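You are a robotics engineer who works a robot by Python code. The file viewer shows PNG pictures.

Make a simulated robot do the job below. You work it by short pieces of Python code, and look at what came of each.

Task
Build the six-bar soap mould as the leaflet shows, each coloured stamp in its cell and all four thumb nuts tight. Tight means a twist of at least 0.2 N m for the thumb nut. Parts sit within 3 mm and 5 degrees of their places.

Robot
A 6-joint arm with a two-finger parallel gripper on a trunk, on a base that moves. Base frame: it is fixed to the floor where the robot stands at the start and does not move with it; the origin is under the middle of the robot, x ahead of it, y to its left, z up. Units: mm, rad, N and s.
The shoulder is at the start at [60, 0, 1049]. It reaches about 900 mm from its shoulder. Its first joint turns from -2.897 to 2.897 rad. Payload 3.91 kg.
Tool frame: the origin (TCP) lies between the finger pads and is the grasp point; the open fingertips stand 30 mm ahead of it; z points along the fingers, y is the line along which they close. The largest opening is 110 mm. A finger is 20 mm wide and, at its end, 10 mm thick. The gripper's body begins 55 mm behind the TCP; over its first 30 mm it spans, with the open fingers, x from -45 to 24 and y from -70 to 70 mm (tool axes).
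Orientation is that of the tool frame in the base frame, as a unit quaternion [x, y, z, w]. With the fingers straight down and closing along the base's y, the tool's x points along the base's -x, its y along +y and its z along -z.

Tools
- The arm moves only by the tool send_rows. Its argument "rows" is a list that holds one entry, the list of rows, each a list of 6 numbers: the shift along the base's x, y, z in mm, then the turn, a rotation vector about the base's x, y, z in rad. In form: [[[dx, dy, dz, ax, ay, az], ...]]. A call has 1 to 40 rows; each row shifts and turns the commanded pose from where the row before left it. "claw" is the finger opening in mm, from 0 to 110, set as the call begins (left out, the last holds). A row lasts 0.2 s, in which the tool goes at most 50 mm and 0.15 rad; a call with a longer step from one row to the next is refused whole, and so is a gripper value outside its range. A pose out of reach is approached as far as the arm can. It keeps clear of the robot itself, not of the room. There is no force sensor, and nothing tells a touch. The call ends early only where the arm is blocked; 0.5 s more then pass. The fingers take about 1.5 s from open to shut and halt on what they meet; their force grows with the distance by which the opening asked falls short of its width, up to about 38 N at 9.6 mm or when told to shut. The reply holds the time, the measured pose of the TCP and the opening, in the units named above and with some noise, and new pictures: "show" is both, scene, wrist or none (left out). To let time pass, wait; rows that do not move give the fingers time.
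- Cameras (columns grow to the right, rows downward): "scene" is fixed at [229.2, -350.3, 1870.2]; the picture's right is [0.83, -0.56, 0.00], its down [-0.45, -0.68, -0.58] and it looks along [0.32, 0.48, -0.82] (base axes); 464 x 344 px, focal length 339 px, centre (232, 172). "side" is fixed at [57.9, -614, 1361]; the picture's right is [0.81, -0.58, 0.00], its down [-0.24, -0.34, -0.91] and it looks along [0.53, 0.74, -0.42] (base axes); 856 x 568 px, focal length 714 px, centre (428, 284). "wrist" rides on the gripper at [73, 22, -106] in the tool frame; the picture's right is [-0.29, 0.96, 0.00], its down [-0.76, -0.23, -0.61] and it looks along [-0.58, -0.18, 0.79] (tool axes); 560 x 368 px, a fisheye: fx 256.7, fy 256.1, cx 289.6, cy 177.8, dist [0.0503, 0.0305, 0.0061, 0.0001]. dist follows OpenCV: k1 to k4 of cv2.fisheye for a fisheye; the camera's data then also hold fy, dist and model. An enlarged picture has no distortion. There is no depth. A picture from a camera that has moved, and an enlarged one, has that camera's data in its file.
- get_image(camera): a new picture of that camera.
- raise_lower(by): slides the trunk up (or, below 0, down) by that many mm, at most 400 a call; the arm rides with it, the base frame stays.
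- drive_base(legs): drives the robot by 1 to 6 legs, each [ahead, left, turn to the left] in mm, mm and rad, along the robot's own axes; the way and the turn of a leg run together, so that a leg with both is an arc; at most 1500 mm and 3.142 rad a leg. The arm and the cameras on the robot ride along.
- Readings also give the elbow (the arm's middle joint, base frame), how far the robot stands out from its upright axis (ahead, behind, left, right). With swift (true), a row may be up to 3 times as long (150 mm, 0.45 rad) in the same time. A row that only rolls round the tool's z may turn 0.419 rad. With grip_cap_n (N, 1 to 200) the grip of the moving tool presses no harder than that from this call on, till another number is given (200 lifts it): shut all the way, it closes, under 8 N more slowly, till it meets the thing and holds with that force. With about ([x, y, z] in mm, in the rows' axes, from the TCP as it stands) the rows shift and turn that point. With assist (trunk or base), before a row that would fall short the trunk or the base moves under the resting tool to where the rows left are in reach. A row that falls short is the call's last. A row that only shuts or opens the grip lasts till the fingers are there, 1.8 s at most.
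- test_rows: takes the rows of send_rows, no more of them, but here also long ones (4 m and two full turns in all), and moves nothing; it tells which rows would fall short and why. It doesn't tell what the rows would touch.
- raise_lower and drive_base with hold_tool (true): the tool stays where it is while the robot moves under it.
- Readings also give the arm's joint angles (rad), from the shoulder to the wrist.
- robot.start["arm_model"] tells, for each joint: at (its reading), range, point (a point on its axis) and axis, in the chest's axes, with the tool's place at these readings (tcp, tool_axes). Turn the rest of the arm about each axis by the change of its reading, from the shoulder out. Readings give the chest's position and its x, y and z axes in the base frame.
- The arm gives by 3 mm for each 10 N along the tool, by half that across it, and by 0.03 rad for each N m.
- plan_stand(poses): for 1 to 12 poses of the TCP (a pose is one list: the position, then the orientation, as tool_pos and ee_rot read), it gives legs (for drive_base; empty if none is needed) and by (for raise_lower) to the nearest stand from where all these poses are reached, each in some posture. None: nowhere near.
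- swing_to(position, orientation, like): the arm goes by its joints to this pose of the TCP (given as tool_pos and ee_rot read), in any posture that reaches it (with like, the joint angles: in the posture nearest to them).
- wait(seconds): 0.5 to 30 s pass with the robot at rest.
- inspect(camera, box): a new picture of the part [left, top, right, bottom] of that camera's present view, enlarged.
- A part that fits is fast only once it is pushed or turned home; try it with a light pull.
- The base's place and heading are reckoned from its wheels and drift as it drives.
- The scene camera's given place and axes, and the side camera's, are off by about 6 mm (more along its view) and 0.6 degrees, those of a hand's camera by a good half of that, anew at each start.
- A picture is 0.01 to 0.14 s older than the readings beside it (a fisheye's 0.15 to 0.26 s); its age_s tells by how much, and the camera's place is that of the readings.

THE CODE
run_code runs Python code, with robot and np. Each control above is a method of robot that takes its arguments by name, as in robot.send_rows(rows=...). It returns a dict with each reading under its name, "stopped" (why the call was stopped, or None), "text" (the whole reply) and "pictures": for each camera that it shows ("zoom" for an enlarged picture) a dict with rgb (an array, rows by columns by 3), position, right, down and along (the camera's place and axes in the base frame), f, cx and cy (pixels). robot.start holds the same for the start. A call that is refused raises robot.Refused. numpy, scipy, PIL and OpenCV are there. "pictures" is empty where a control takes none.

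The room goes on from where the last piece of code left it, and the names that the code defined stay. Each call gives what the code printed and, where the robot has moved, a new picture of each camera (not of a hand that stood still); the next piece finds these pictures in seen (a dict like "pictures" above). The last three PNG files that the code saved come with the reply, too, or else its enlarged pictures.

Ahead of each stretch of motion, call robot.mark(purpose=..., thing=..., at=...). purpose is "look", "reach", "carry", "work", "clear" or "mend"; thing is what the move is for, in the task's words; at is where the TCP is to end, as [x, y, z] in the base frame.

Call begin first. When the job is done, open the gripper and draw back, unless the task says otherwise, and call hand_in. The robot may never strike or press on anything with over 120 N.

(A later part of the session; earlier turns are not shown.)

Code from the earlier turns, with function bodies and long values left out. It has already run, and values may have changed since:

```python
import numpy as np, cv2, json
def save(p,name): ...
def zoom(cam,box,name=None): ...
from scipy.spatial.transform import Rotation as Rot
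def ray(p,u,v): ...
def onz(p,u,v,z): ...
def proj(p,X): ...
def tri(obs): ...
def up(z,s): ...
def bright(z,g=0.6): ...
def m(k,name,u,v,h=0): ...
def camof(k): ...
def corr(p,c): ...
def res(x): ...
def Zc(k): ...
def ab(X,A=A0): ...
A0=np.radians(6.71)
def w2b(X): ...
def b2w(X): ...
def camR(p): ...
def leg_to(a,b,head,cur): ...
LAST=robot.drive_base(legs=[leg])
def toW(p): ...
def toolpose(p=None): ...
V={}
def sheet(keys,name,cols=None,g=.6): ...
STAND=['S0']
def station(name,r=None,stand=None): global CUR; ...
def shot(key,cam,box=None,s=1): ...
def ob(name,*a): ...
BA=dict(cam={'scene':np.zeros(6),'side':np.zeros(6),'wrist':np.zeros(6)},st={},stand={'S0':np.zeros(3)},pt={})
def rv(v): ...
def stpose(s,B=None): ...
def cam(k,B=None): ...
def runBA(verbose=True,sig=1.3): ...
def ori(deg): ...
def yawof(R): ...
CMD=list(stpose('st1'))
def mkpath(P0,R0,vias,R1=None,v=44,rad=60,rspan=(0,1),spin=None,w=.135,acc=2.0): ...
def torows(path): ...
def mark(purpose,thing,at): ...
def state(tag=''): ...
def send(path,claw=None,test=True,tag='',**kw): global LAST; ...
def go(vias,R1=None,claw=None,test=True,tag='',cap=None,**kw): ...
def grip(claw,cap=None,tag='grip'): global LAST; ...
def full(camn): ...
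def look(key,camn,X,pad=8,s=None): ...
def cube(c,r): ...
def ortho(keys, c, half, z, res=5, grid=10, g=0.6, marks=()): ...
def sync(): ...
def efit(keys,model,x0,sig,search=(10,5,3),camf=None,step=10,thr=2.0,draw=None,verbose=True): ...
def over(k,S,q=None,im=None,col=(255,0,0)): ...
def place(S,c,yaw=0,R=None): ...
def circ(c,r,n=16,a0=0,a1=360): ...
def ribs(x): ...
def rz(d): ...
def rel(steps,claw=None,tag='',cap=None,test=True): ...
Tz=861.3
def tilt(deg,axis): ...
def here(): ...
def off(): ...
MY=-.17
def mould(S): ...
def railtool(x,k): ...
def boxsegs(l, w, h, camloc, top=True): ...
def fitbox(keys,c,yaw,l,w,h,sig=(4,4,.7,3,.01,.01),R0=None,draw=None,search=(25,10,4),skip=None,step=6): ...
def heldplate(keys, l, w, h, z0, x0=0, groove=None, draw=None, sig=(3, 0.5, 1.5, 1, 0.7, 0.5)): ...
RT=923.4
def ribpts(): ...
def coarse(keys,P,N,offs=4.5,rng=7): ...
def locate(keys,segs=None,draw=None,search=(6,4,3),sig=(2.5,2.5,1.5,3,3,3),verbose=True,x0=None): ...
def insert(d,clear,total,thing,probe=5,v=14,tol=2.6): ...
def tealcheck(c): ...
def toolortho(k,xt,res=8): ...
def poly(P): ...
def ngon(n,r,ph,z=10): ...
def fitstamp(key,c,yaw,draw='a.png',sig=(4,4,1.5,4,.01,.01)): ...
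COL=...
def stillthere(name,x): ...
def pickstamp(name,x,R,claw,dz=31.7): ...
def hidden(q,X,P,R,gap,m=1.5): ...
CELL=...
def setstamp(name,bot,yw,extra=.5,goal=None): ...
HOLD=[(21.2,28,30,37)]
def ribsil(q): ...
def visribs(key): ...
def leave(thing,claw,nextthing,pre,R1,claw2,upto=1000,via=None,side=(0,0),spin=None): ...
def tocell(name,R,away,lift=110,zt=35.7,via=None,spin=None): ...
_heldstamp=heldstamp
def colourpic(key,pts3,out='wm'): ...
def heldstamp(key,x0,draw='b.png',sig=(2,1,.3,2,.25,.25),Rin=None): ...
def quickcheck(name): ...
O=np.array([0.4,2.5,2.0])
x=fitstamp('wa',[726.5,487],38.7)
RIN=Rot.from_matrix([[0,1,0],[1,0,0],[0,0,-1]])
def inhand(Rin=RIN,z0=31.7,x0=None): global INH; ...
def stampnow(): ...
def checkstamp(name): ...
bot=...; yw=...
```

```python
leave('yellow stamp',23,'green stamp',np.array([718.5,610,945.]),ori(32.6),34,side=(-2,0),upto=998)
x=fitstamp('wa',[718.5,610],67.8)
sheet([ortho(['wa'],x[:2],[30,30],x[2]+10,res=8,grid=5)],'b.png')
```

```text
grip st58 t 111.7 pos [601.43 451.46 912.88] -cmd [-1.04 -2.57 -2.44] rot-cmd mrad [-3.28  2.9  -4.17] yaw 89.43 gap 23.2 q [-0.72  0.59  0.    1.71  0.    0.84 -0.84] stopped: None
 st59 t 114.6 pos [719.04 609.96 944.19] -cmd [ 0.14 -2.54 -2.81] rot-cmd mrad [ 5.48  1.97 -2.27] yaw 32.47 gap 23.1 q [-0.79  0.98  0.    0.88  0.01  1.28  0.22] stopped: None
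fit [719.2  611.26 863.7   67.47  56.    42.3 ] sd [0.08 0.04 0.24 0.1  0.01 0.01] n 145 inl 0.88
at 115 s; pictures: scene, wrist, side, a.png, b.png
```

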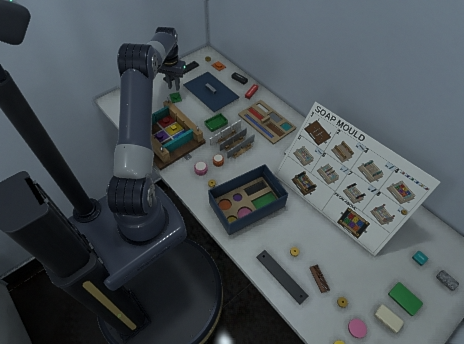

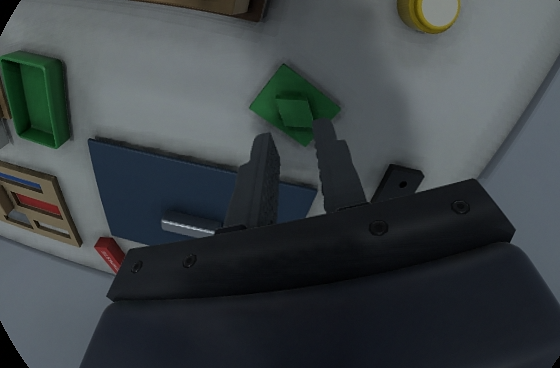

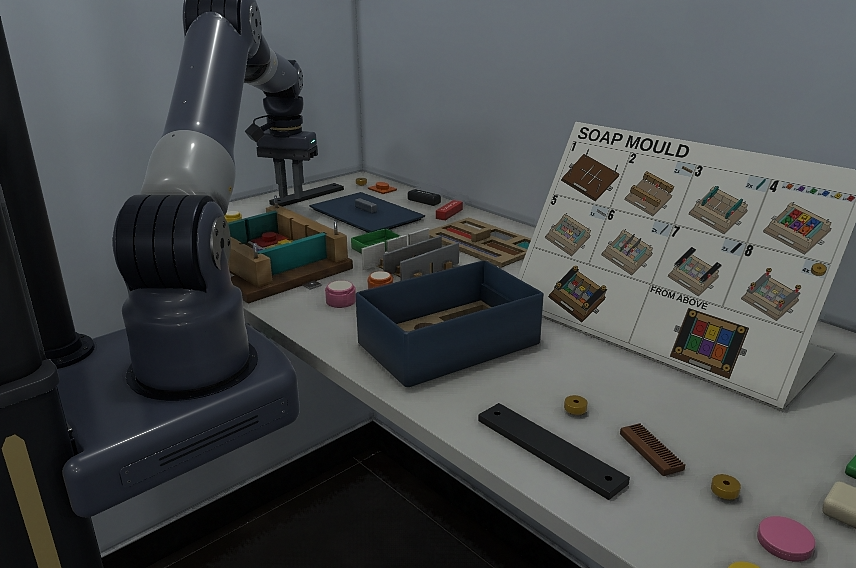

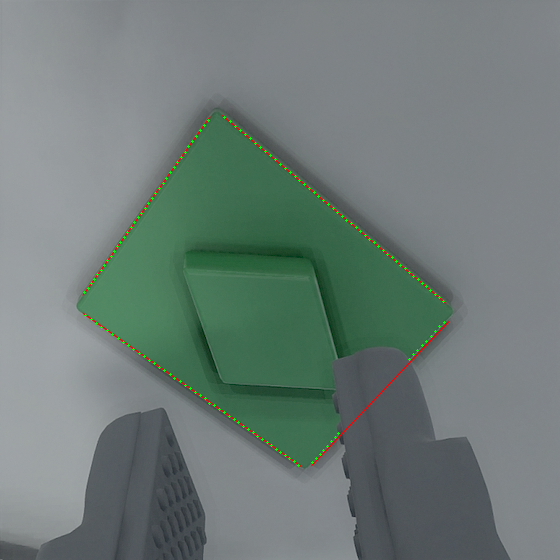

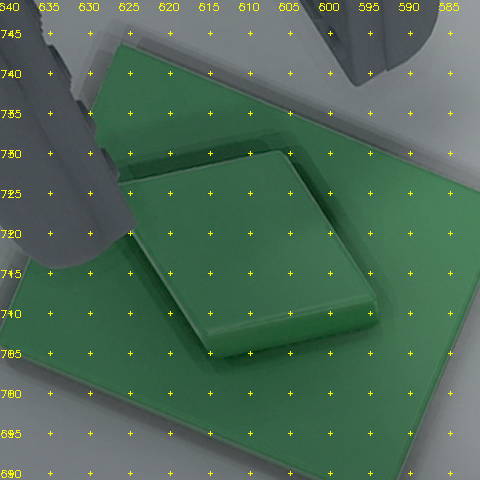

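```python
def fingerpts(gap):
    L=[]
    for s in(1,-1):
        for z,t in[(30,6),(28,9),(24,10.5),(15,11),(4,11),(3,15),(-5,15),(-20,15)]:
            for xx,tt in((-10,t-2),(-8,t),(8,t),(10,t-2),(-10,0),(10,0)):L.append((xx,s*(gap/2+tt),z))
    return np.array(L)
def clear(P,R,gap):
    X=P+R.apply(fingerpts(gap));X=X[X[:,2]<RT+2]
    return np.round([X[:,0].min()-507.6,630.3-X[:,0].max(),X[:,1].min()-375,522.5-X[:,1].max()],1)
def cellpose(name,Rt,Rflat,inh=np.array([0,0,35.7]),edge=None):
    # hand pose with the stamp turned by Rt about its low bottom edge
    c=CELL[name];P=c-Rflat.apply(inh);e=c+np.array(edge);return e+Rt.apply(P-e),Rt*Rflat
for t in(0,5,7,9):
    P,R=cellpose('green',tilt(t,[1,0,0]),ori(145+MY),edge=[0,-21.15,0]);print(t,P,clear(P,R,20),clear(P,R,23.4))
for t in(0,7,9,11):
    P,R=cellpose('orange',tilt(t,[0,1,0]),ori(-90+MY),edge=[28,0,0]);print('or',t,P,clear(P,R,34.5),clear(P,R,38))
```

```text
0 [537.65 499.6  914.9 ] [ 8.6 71.2 99.6 -2.1] [ 7.6 70.2 98.2 -3.5]
5 [537.65 496.4  916.61] [ 8.6 71.2 96.   0.9] [ 7.6 70.2 94.6 -0.5]
7 [537.65 495.09 917.21] [ 8.6 71.2 94.6  2.2] [ 7.6 70.2 93.2  0.8]
9 [537.65 493.75 917.77] [ 8.6 71.2 93.2  3.5] [ 7.6 70.2 91.9  2.2]
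or 0 [537.35 398.2  914.9 ] [ -2.5  60.7  13.1 114.2] [ -4.3  58.9  13.1 114.2]
or 7 [541.91 398.2  918.05] [  1.9  55.7  13.1 114.2] [  0.2  54.   13.1 114.2]
or 9 [543.28 398.2  918.84] [  3.3  54.4  13.1 114.2] [  1.6  52.6  13.1 114.2]
or 11 [544.68 398.2  919.59] [  4.8  53.   13.1 114.2] [  3.1  51.3  13.1 114.2]
at 115 s; pictures: none, as the robot has not moved
```

```python
x[2]=864.8;x[0]-=.3;x[1]-=.2
def stillthere(name,x):
    z=full('wrist');q=cam(z);P,R=here()
    pts=place([[s*l,t*w,0] for s in(1,-1) for t in(1,-1) for l,w in((24,17.5),(12,18))],x[:3],x[3]);pts=np.array([p for p in pts if not hidden(q,p,P,R,LAST['finger_gap'],2)])
    u=proj(q,pts).round().astype(int);c=[COL[name](*z['rgb'][v,w].astype(float)) for w,v in u];print('there',c);return np.mean(c)>.7
if pickstamp('green',x,ori(x[3]-35),34):
    inhand(Rin=ori(145).inv());HOLD[0]=(30,30,30,37)
    P,R=cellpose('green',tilt(8,[1,0,0]),rz(MY)*INH[1].inv(),INH[0],edge=[0,-21.15,0]);GP=(P,R);print(P,yawof(R),R.apply([0,0,1]))
    hov=P+[1.5,-1.5,6];mark('carry','green stamp',hov);aw=np.array([4,-4,0])
    go([CMD[0]+[0,0,112],hov+O+aw+[0,0,92],hov+O+aw+[0,0,14],hov+O],R,rad=45,rspan=(.15,.7),v=40)
    bot,yw=checkstamp('green');print('hand to goal',GP[0]-here()[0])
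```

```text
st60 t 115.8 pos [719.   610.54 896.91] -cmd [ 0.23 -3.06 -2.4 ] rot-cmd mrad [ 2.93  3.5  -0.3 ] yaw 32.45 gap 34.0 q [-0.79  1.05  0.    0.91  0.01  1.18  0.22] stopped: None
there [np.True_, np.True_, np.True_, np.True_]
grip st61 t 116.6 pos [719.09 610.7  897.08] -cmd [ 0.32 -2.9  -2.23] rot-cmd mrad [ 2.62  3.83 -0.31] yaw 32.45 gap 20.1 q [-0.79  1.05  0.    0.9   0.01  1.19  0.22] stopped: None
fit [-0.24 -0.07 32.4  -0.5  -0.04  0.01] sd [0.11 0.07 0.33 0.13 0.23 0.24] n 91 inl 0.92
stamp bottom centre [719.19 610.85 860.68] yaw 66.95 normal [ 0.23 -0.11 57.3 ]
in hand [-0.23 -0.08 36.4 ]
[537.83 494.13 918.16] 145.59699215731513 [-0.    0.14 -0.99]
 st62 t 121.6 pos [539.   492.78 924.51] -cmd [-0.72 -2.35 -1.65] rot-cmd mrad [-6.79  4.   -0.21] yaw 145.55 gap 20.1 q [-0.86  0.51  0.    1.82  0.14  0.72 -1.77] stopped: None
fit [-0.01 -0.03  0.33 -2.84 -4.03  1.46] sd [0.1  0.12 0.12 2.78 2.27 0.77] n 314 inl 0.87
located st62 [538.99 492.75 924.84] yaw 145.63 axis [ -0.85 129.47] cmd-true [0.74 2.38 1.32]
stamp [538.81 497.66 888.78] -0.09840090312907535 to goal [-1.16  1.93 -9.58]
hand to goal [-1.16  1.38 -6.68]
at 122 s; pictures: scene, wrist, side, c.png, b.png
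```

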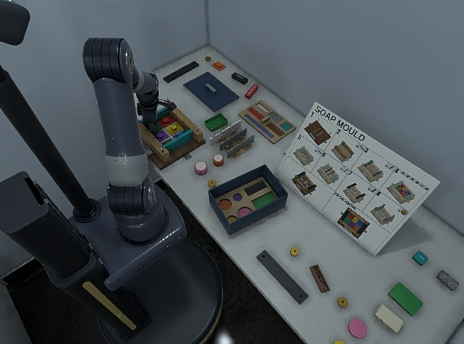

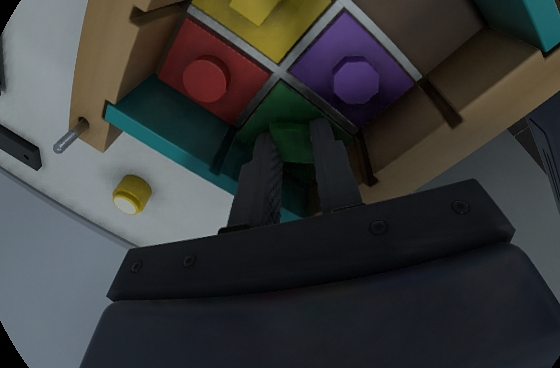

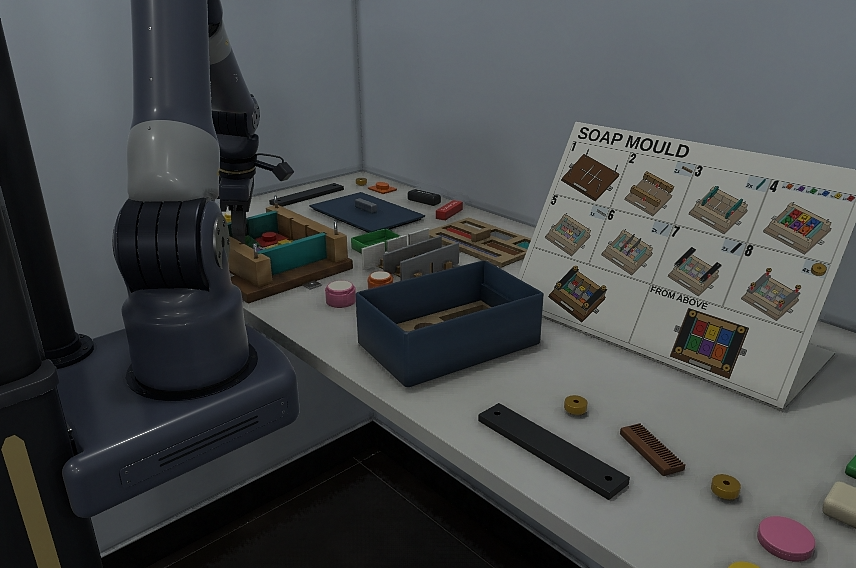

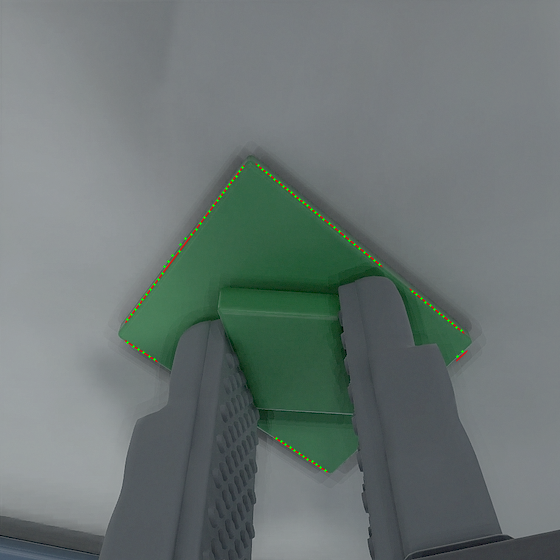

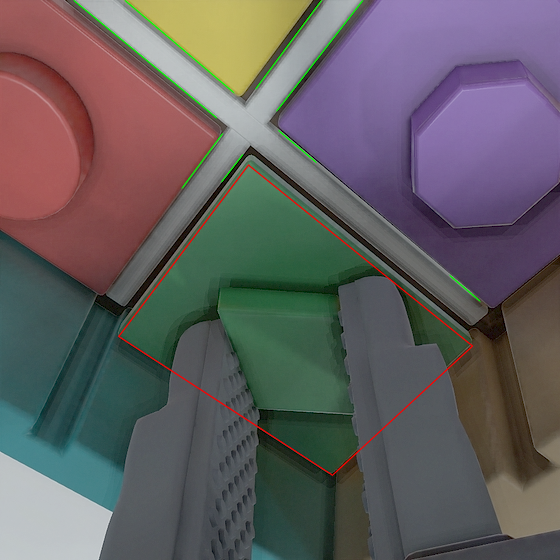

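```python
d=GP[0]-here()[0]+[0,.3,0];mark('carry','green stamp',GP[0])
rel([[d[0]*.7,d[1]*.7,d[2]*.15],[d[0]*.3,d[1]*.3,d[2]*.3],[0,0,d[2]*.33],[0,0,d[2]*.22]])
quickcheck('green');print(clear(*here(),23.4))
```

```text
st63 t 122.8 pos [538.87 494.93 918.21] -cmd [ 0.31 -1.89 -1.26] rot-cmd mrad [-5.42  4.46 -0.26] yaw 145.55 gap 20.1 q [-0.87  0.53  0.    1.82  0.14  0.7  -1.77] stopped: None
fit [-0.22 -0.51  0.3  -2.99 -3.08  1.58] sd [0.08 0.11 0.12 2.73 2.24 0.75] n 321 inl 0.88
located st63 [538.65 494.41 918.51] yaw 145.64 axis [ -2.27 130.68] cmd-true [-0.08  2.4   0.96]
[ 8.8 69.4 92.5  1.4]
at 123 s; pictures: scene, wrist, side, a.png
```

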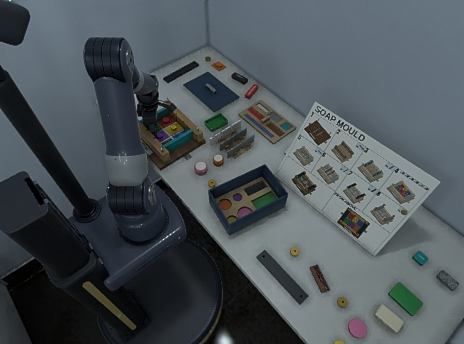

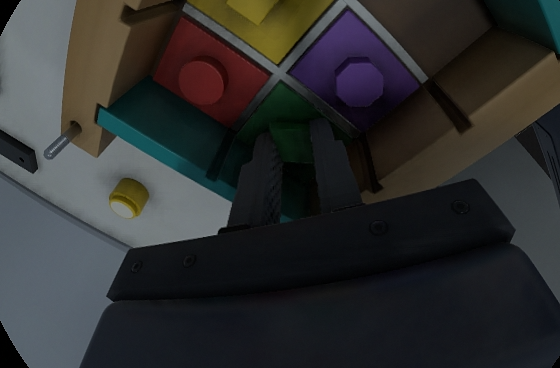

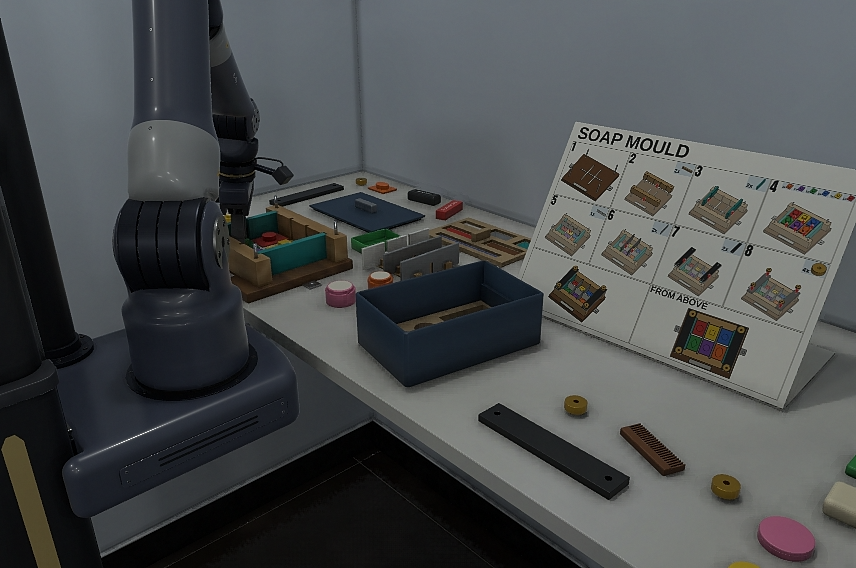

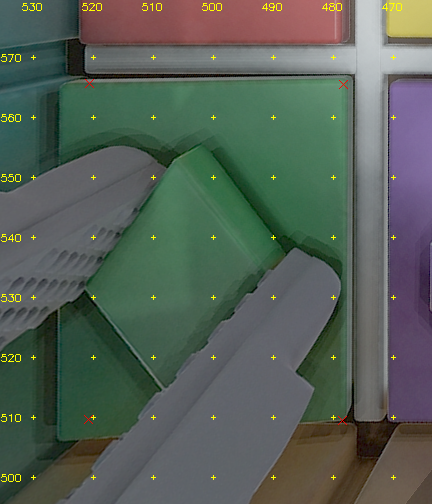

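```python
mark('clear','green stamp',CMD[0]+[0,-12,85])
grip(23.6)
RO=tilt(-14,[0,1,0])*ori(0)
pre=np.array([993.5,656,Tz+9])-RO.apply([0,0,100]);print(pre)
mark('reach','orange stamp',pre)
ax=CMD[1].apply([0,0,1])
go([CMD[0]-ax*100,pre+O+[-4,-244,0]+[-150,0,50],pre+O+[-4,-244,0]],RO,rad=50,rspan=(.2,.9))
look('sa','side',cube([570,480,890],[75,70,20]));sheet(['sa'],'c.png')
```

```text
grip st64 t 123.6 pos [538.92 494.62 918.19] -cmd [ 0.36 -2.2  -1.29] rot-cmd mrad [-7.21  4.05  0.59] yaw 145.59 gap 23.2 q [-0.87  0.53  0.    1.82  0.14  0.7  -1.77] stopped: None
[969.31 656.   967.33]
 st65 t 129.1 pos [965.29 411.76 966.47] -cmd [-0.42 -2.74 -2.86] rot-cmd mrad [0.85 4.88 1.9 ] yaw 0.10 gap 23.2 q [-0.35  1.18  0.    0.44 -0.08  1.29  0.37] stopped: None
at 129 s; pictures: scene, wrist, side, c.png
```

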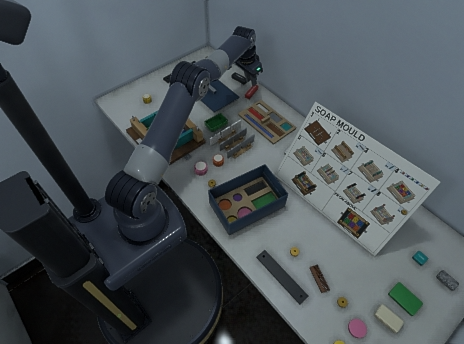

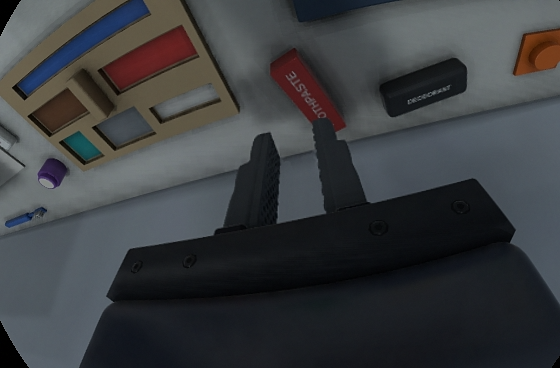

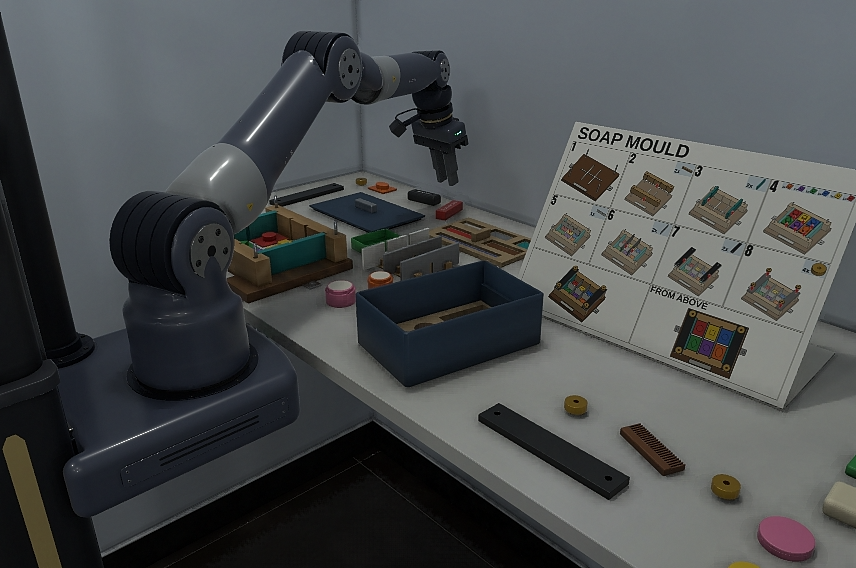

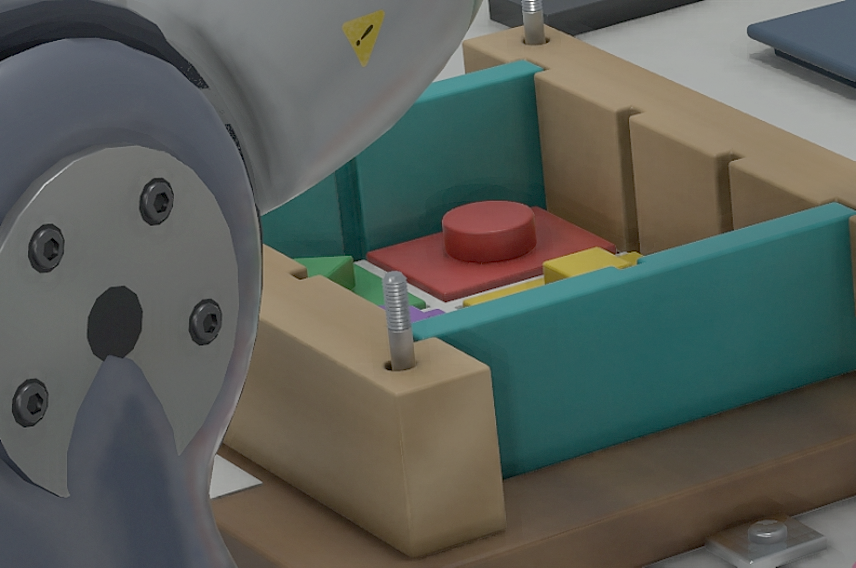

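```python
def drive(leg,name):
    global LAST
    c0=np.array(LAST['chest position']);ax0=np.array(LAST['chest axes'])
    LAST=robot.drive_base(legs=[leg])
    c1=np.array(LAST['chest position']);ax1=np.array(LAST['chest axes'])
    dth=np.arctan2(ax1[0,1],ax1[0,0])-np.arctan2(ax0[0,1],ax0[0,0]);Rd=Rot.from_rotvec([0,0,dth])
    d=CMD[0]-b2w(c0);z=CMD[0][2];CMD[0]=b2w(c1)+Rd.apply(d);CMD[0][2]=z;CMD[1]=Rd*CMD[1]
    BA['stand'][name]=BA['stand'][STAND[-1]].copy();STAND.append(name)
    print('chest',b2w(c1),'dth',dth,'odo',b2w(LAST['robot x, y, heading'][:2]+[0]),LAST['robot x, y, heading'][2]-A0);state('drive')
drive([4,244,0],'S3')
x=fitstamp('wa',[993.5,656],91)
sheet([ortho(['wa'],x[:2],[30,34],x[2]+10,res=7,grid=5)],'b.png')
```

```text
chest [ 241.78  432.41 1047.9 ] dth -0.001910331837094631 odo [237.12 427.92   0.  ] -0.001111592808819506
drive st66 t 131.1 pos [970.71 658.41 966.32] -cmd [ 0.83 -3.77 -3.01] rot-cmd mrad [0.3  3.51 1.24] yaw -0.04 gap 23.2 q [-0.35  1.18  0.    0.44 -0.09  1.29  0.37] stopped: None
fit [994.22 661.14 864.97  91.54  56.    42.3 ] sd [0.13 0.04 0.22 0.11 0.01 0.01] n 161 inl 0.72
at 131 s; pictures: scene, wrist, side, a.png, b.png
```

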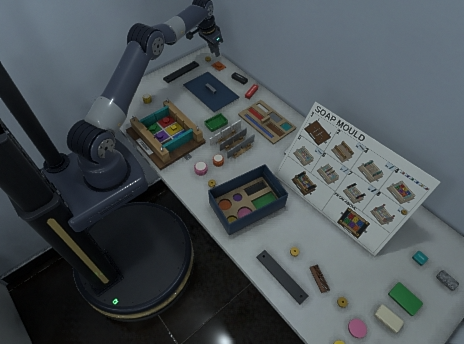

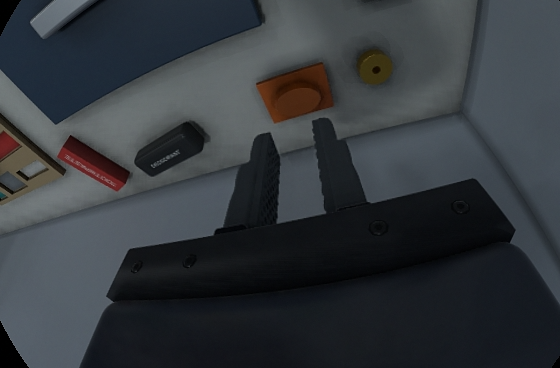

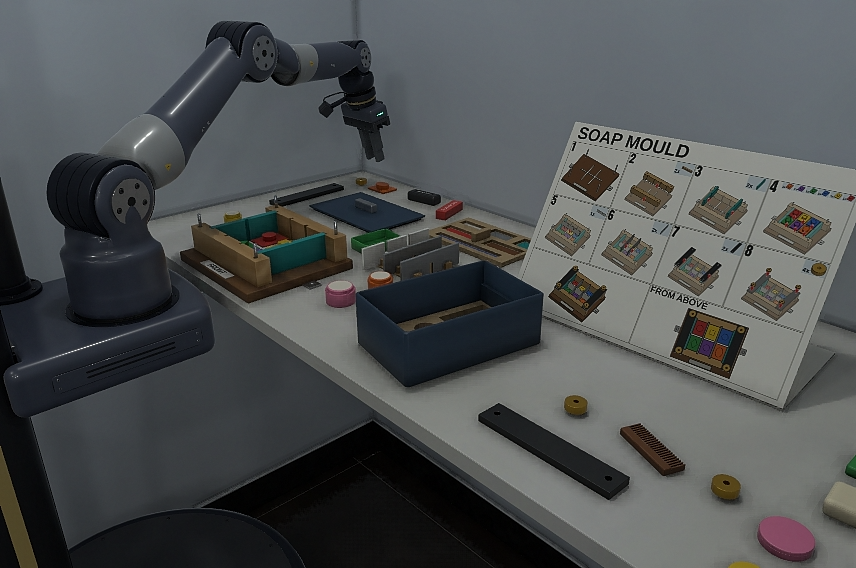

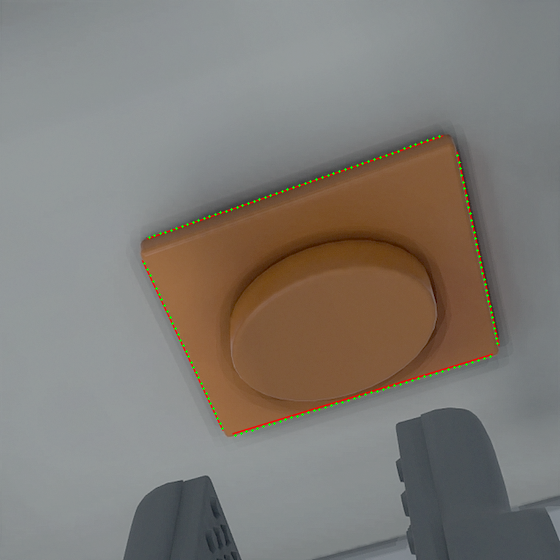

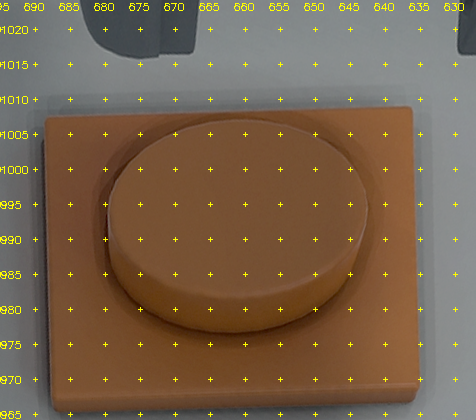

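```python
RO=rz(x[3]-90)*tilt(-14,[0,1,0])*ori(0);g=np.array([995.9,661.1,868.6])-RO.apply([0,0,30]);o=off()
mark('reach','orange stamp',g)
go([g+o-RO.apply([0,0,25]),g+o],RO,claw=48,v=22,rad=12)
if stillthere('orange',x):
    grip(0);P,R=here()
    inhand(Rin=R.inv()*rz(x[3]),x0=R.inv().apply(np.array([994.4,661.1,865])-P))
```

```text
st67 t 133.4 pos [987.71 662.06 898.06] -cmd [-0.11 -2.61 -2.67] rot-cmd mrad [1.79 4.79 0.95] yaw 1.57 gap 47.9 q [-0.35  1.33  0.    0.35 -0.08  1.23  0.34] stopped: None
there [np.True_, np.True_, np.True_, np.True_, np.True_, np.True_]
grip st68 t 134.1 pos [988.49 662.71 898.71] -cmd [ 0.68 -1.96 -2.02] rot-cmd mrad [0.48 5.43 0.13] yaw 1.54 gap 35.8 q [-0.35  1.34  0.    0.34 -0.08  1.24  0.34] stopped: None
fit [ 1.98  0.05 33.51  0.05 -0.06 -0.46] sd [0.13 0.09 0.3  0.22 0.24 0.19] n 88 inl 0.95
stamp bottom centre [994.53 662.95 861.68] yaw -88.41 normal [-0.45 -0.07 57.3 ]
in hand [ 2.9   0.05 37.41]
at 134 s; pictures: scene, wrist, side, c.png
```

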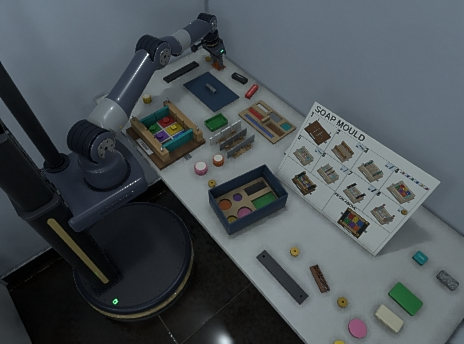

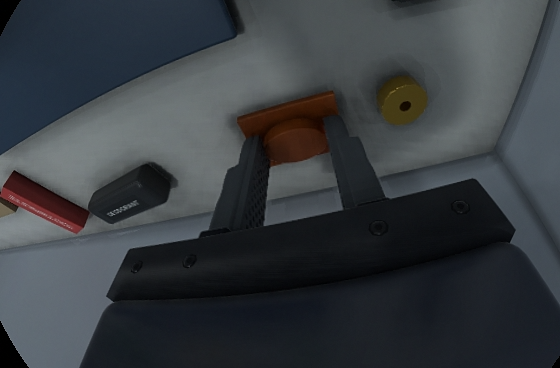

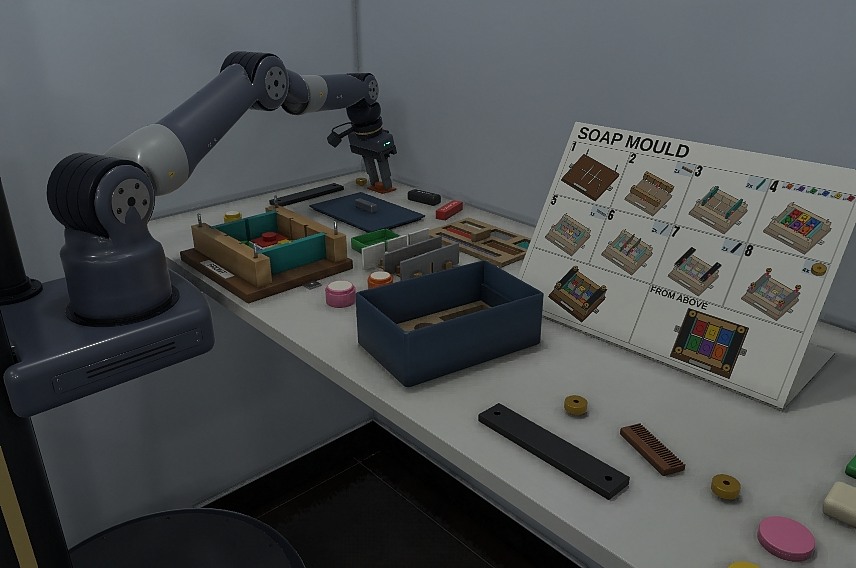

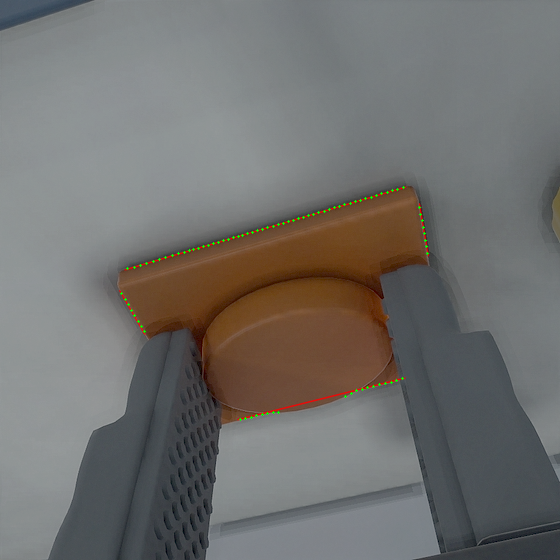

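```python
for t in (8,10,12):
    P,R=cellpose('orange',tilt(t,[0,1,0]),rz(MY)*INH[1].inv(),INH[0],edge=[28,0,0]);print(t,P,yawof(R),clear(P,R,35.8),clear(P,R,39.2))
GP=cellpose('orange',tilt(10,[0,1,0]),rz(MY)*INH[1].inv(),INH[0],edge=[28,0,0]);HOLD[0]=(23,28,24,44)
hov=GP[0]+[5,5,58];mark('carry','orange stamp',hov)
go([CMD[0]-RO.apply([0,0,115]),hov+O+[40,15,45],hov+O],GP[1],rad=55,rspan=(.15,.9),v=40)
bot,yw=checkstamp('orange');print('hand to goal',GP[0]-here()[0])
```

```text
8 [542.77 403.94 919.82] -88.3311725799716 [  2.   54.   12.3 107.6] [  0.3  52.4  12.2 107.6]
10 [544.2  403.94 920.58] -87.8660115529612 [  3.4  52.6  12.3 107.8] [  1.7  50.9  12.2 107.8]
12 [545.66 403.94 921.29] -87.40372758507742 [  4.9  51.1  12.3 107.8] [  3.3  49.4  12.2 107.8]
 st69 t 138.7 pos [550.12 408.6  977.9 ] -cmd [ 0.52 -2.84 -2.68] rot-cmd mrad [-4.64 -1.01 -1.97] yaw -87.99 gap 35.8 q [-0.09  0.2   0.    2.05 -0.25  1.09  1.78] stopped: None
fit [-1.47 -1.02  0.43 -1.35 -3.31 -1.86] sd [0.21 0.26 0.12 2.92 2.35 1.03] n 303 inl 0.88
located st69 [548.65 407.57 978.33] yaw -88.14 axis [-167.07 -234.02] cmd-true [0.96 3.86 2.25]
stamp [542.35 401.64 941.82] -0.45176543415227854 to goal [ -5.    -3.44 -62.62]
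hand to goal [ -4.44  -3.64 -57.75]
at 139 s; pictures: scene, wrist, side, b.png
```

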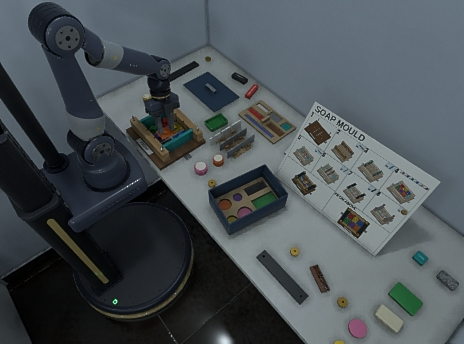

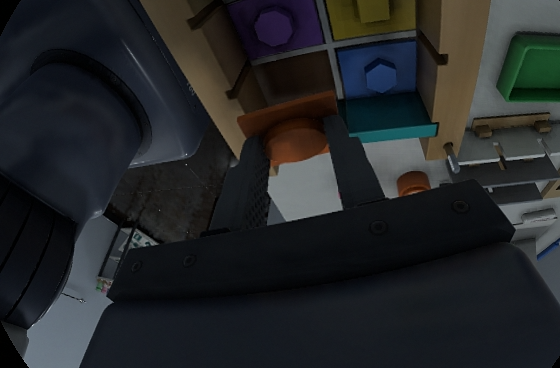

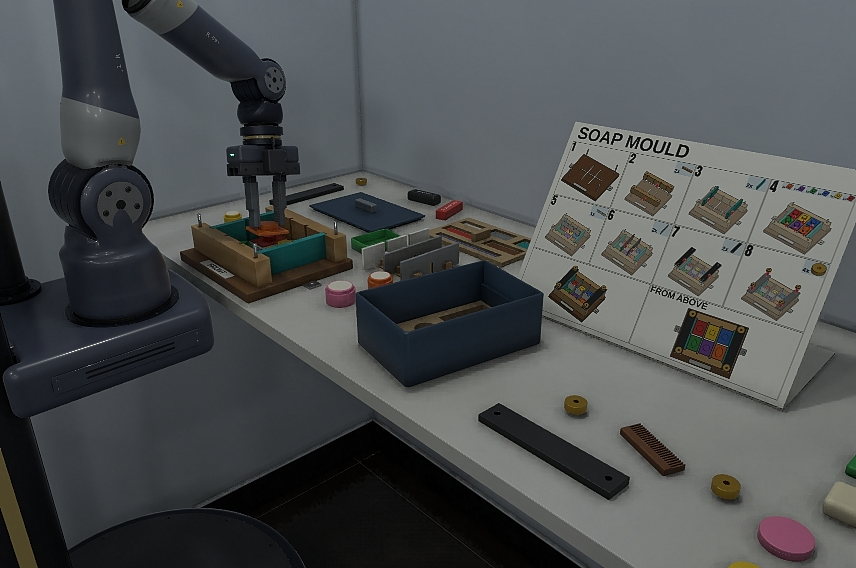

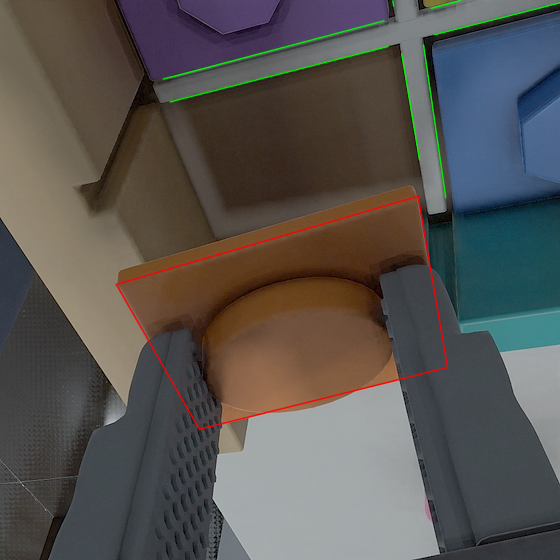

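```python
o=off();mark('carry','orange stamp',GP[0])
go([GP[0]+o+[3,2.5,20],GP[0]+o+[1,.7,6]],rz(.2)*CMD[1],v=20,rad=10)
bot,yw=checkstamp('orange');print('hand to goal',GP[0]-here()[0])
```

```text
st70 t 140.0 pos [546.46 405.62 926.24] -cmd [ 0.3  -2.88 -2.58] rot-cmd mrad [-0.78 -2.32  0.68] yaw -87.66 gap 35.8 q [-0.08  0.34  0.    2.12 -0.28  0.9   1.83] stopped: None
fit [-0.72 -0.26  0.35 -0.52 -9.71 -3.03] sd [0.08 0.1  0.1  2.93 2.13 1.09] n 295 inl 0.68
located st70 [545.74 405.36 926.59] yaw -87.96 axis [-158.51 -230.4 ] cmd-true [0.42 3.14 2.23]
stamp [539.75 399.56 890.01] -0.12048156022819967 to goal [ -2.4   -1.37 -10.81]
hand to goal [-1.53 -1.42 -6.01]
at 140 s; pictures: scene, wrist, side, b.png
```

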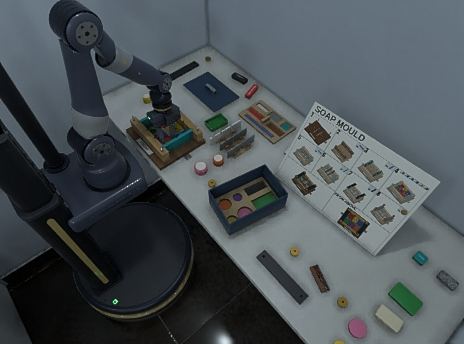

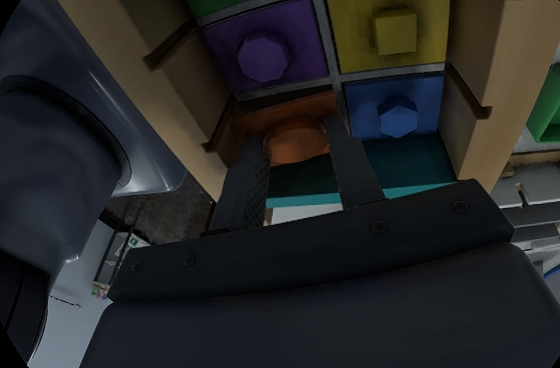

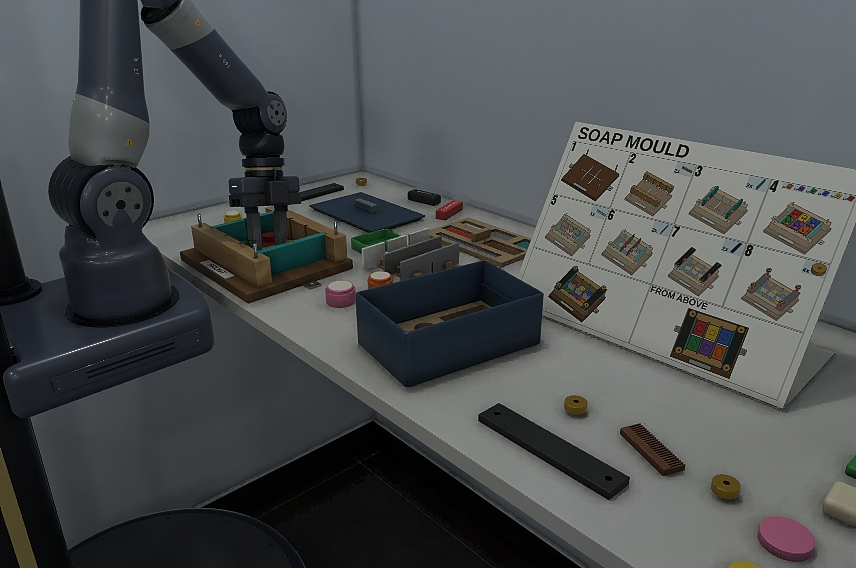

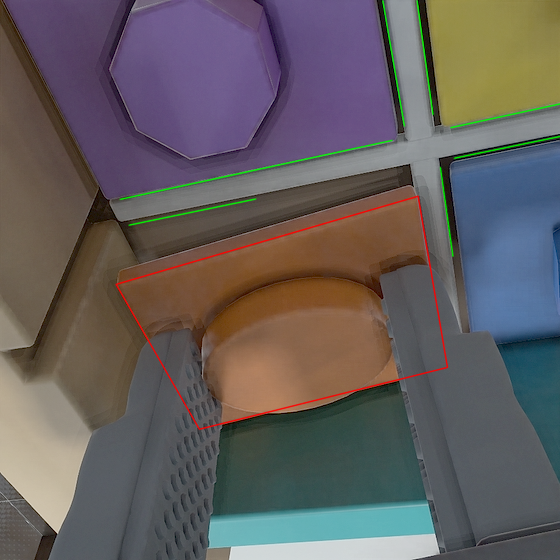

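```python
d=np.array([-1.7,-1.2,-6.]);mark('carry','orange stamp',GP[0])
rel([[d[0]*.7,d[1]*.7,d[2]*.15],[d[0]*.3,d[1]*.3,d[2]*.3],[0,0,d[2]*.33],[0,0,d[2]*.22]])
quickcheck('orange');print(clear(*here(),39.2),stampnow())
```

```text
st71 t 141.0 pos [544.87 405.9  919.77] -cmd [ 0.41 -1.4  -3.05] rot-cmd mrad [ 0.14 -4.5   4.03] yaw -87.50 gap 35.8 q [-0.08  0.35  0.    2.13 -0.29  0.87  1.83] stopped: None
fit [-0.4  -3.6   0.04 -0.66  0.53 -2.05] sd [0.06 0.13 0.15 2.97 1.94 1.08] n 246 inl 0.81
located st71 [544.46 402.31 919.81] yaw -87.61 axis [-165.26 -230.35] cmd-true [-0.    4.99  3.01]
[  1.9  50.6  10.6 109.3] (array([538.21, 396.51, 883.28]), np.float64(0.1355037939581223))
at 141 s; pictures: scene, wrist, side, a.png
```

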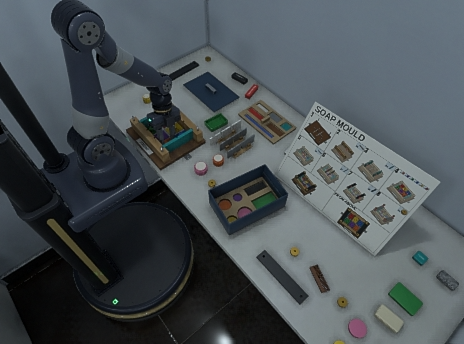

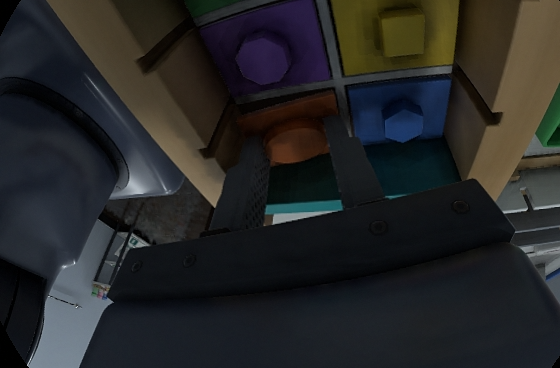

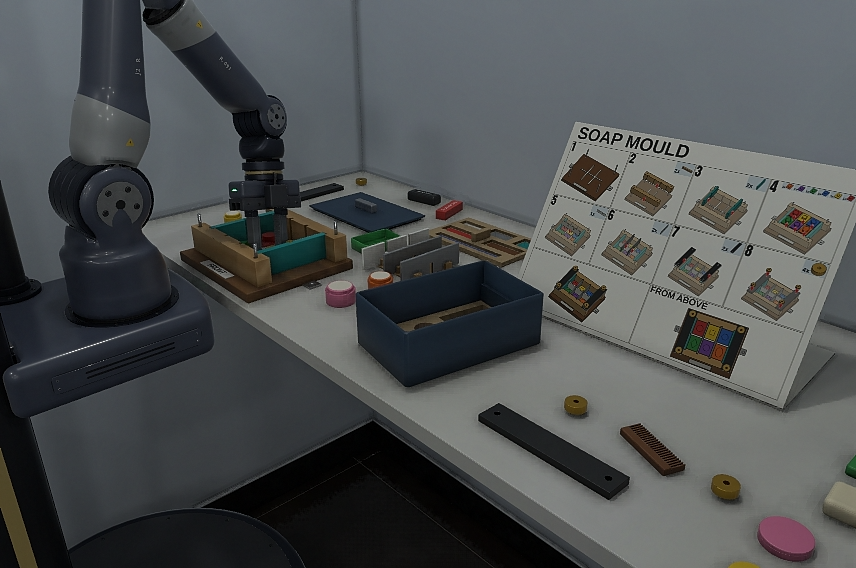

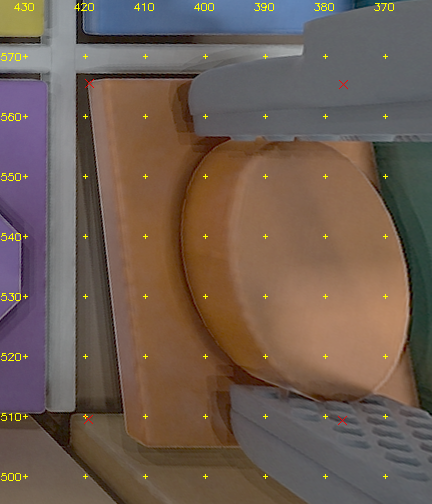

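```python
zt=905
print([onz(cam('s3'),u,v,zt) for u,v in[(190,220),(473,45),(279,267),(524,118),(351,336),(596,180)]])
mark('clear','orange stamp',CMD[0]+[14,20,85])
grip(39.4)
O=np.array([0.6,3.4,2.5])
e1,e2=onz(cam('s3'),191,219,zt),onz(cam('s3'),472,46,zt);cL=(e1+e2)/2
pre=cL+[0,1,62];ax=CMD[1].apply([0,0,1]);mark('reach','long divider',pre)
path=[tuple(CMD)]+[(CMD[0]-ax*s,CMD[1]) for s in(3,9,20)]
path+=mkpath(path[-1][0],CMD[1],[CMD[0]-ax*95,pre+O+[-15,8,45],pre+O],ori(0),rad=45,rspan=(.2,.92),acc=1.2)[1:]
send(path)
look('wa','wrist',cube([cL[0]-45,cL[1],885],[45,15,22]));look('wb','wrist',cube([cL[0]+45,cL[1],885],[40,15,22]))
shot('wc','wrist',[100,20,290,200])
look('sa','scene',cube([570,449,890],[70,85,10]));sheet(['sa'],'c.png')
sheet([ortho(['wa','wb','wc'],[741,275],[90,55],zt,res=5,g=.8)],'a.png');sheet(['wa','wb'],'b.png',g=.8)
```

```text
[array([665.95, 301.71, 905.  ]), array([818.99, 301.45, 905.  ]), array([678.03, 259.29, 905.  ]), array([807.75, 256.35, 905.  ]), array([677.46, 213.54, 905.  ]), array([807.6 , 211.73, 905.  ])]
grip st72 t 141.6 pos [544.1  405.41 920.45] -cmd [-0.37 -1.89 -2.38] rot-cmd mrad [ 0.12 -3.77  5.01] yaw -87.43 gap 39.9 q [-0.08  0.35  0.    2.13 -0.29  0.87  1.84] stopped: None
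 st73 t 146.4 pos [742.38 302.93 967.57] -cmd [-0.65 -3.05 -1.93] rot-cmd mrad [3.44 5.86 1.94] yaw 0.11 gap 39.9 q [ 0.28  0.61  0.    1.48  0.    1.06 -0.28] stopped: None
at 146 s; pictures: scene, wrist, side, c.png, a.png, b.png
```

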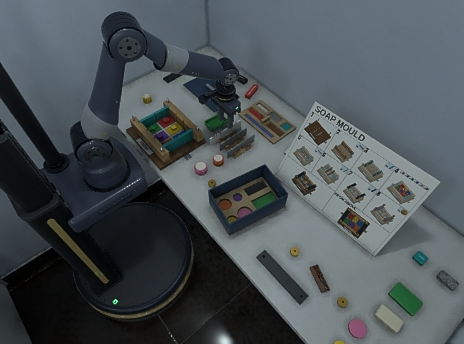

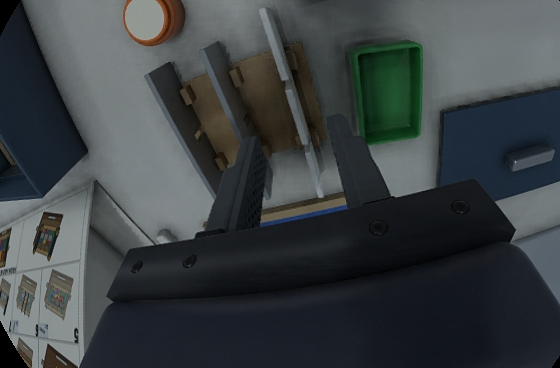

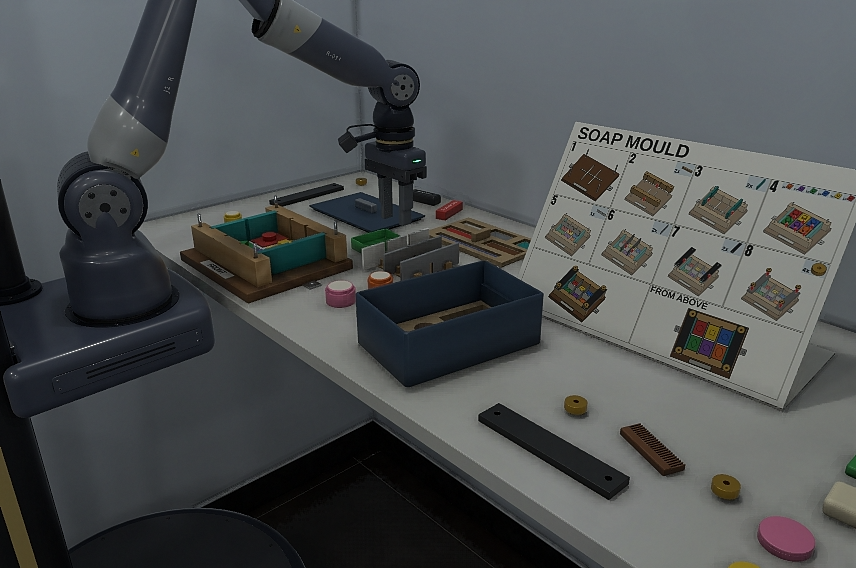

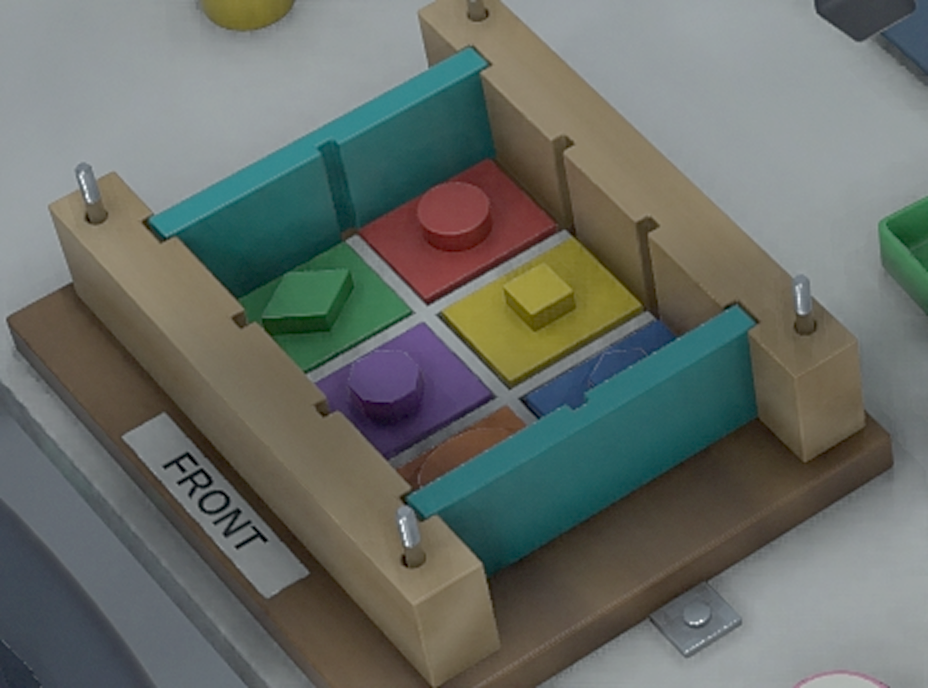

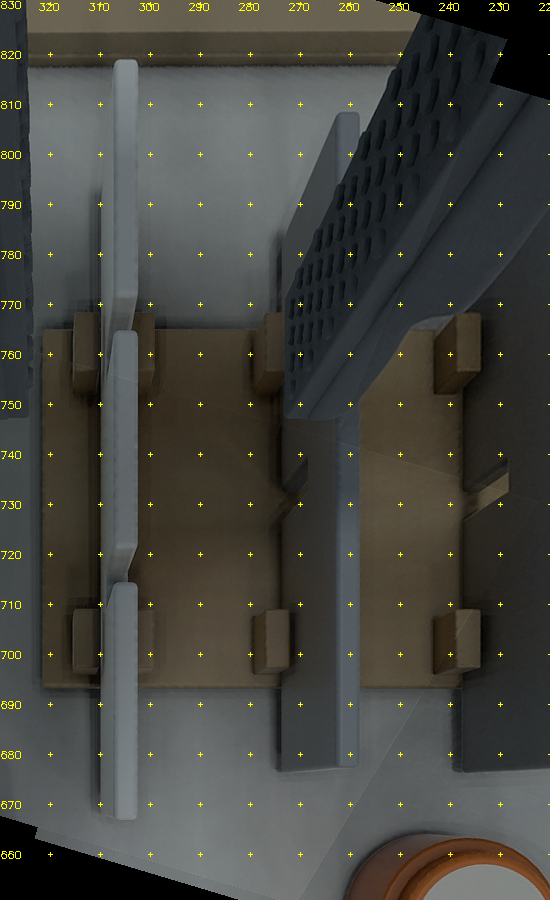

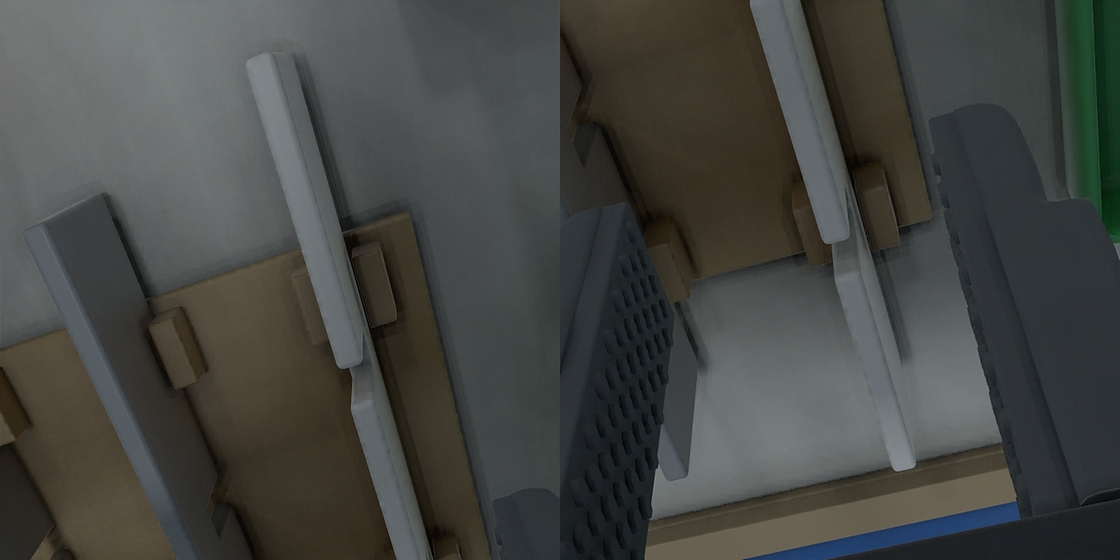

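```python
g=np.array([743.3,304.9,912.5]);o=off()
mark('reach','long divider',g)
go([g+o+[0,0,35],g+o],ori(0),claw=22,v=25,rad=20)
shot('wa','wrist',[200,0,340,130]);shot('wb','wrist',[235,90,375,220])
sheet([ortho(['wa','wb'],[725,305],[70,20],zt,res=5,g=.8)],'a.png')
```

```text
st74 t 147.7 pos [743.14 305.31 912.15] -cmd [-0.82 -2.64 -2.28] rot-cmd mrad [2.88 6.25 2.24] yaw 0.13 gap 21.9 q [ 0.27  0.7   0.    1.52  0.    0.92 -0.28] stopped: None
at 148 s; pictures: scene, wrist, side, a.png
```

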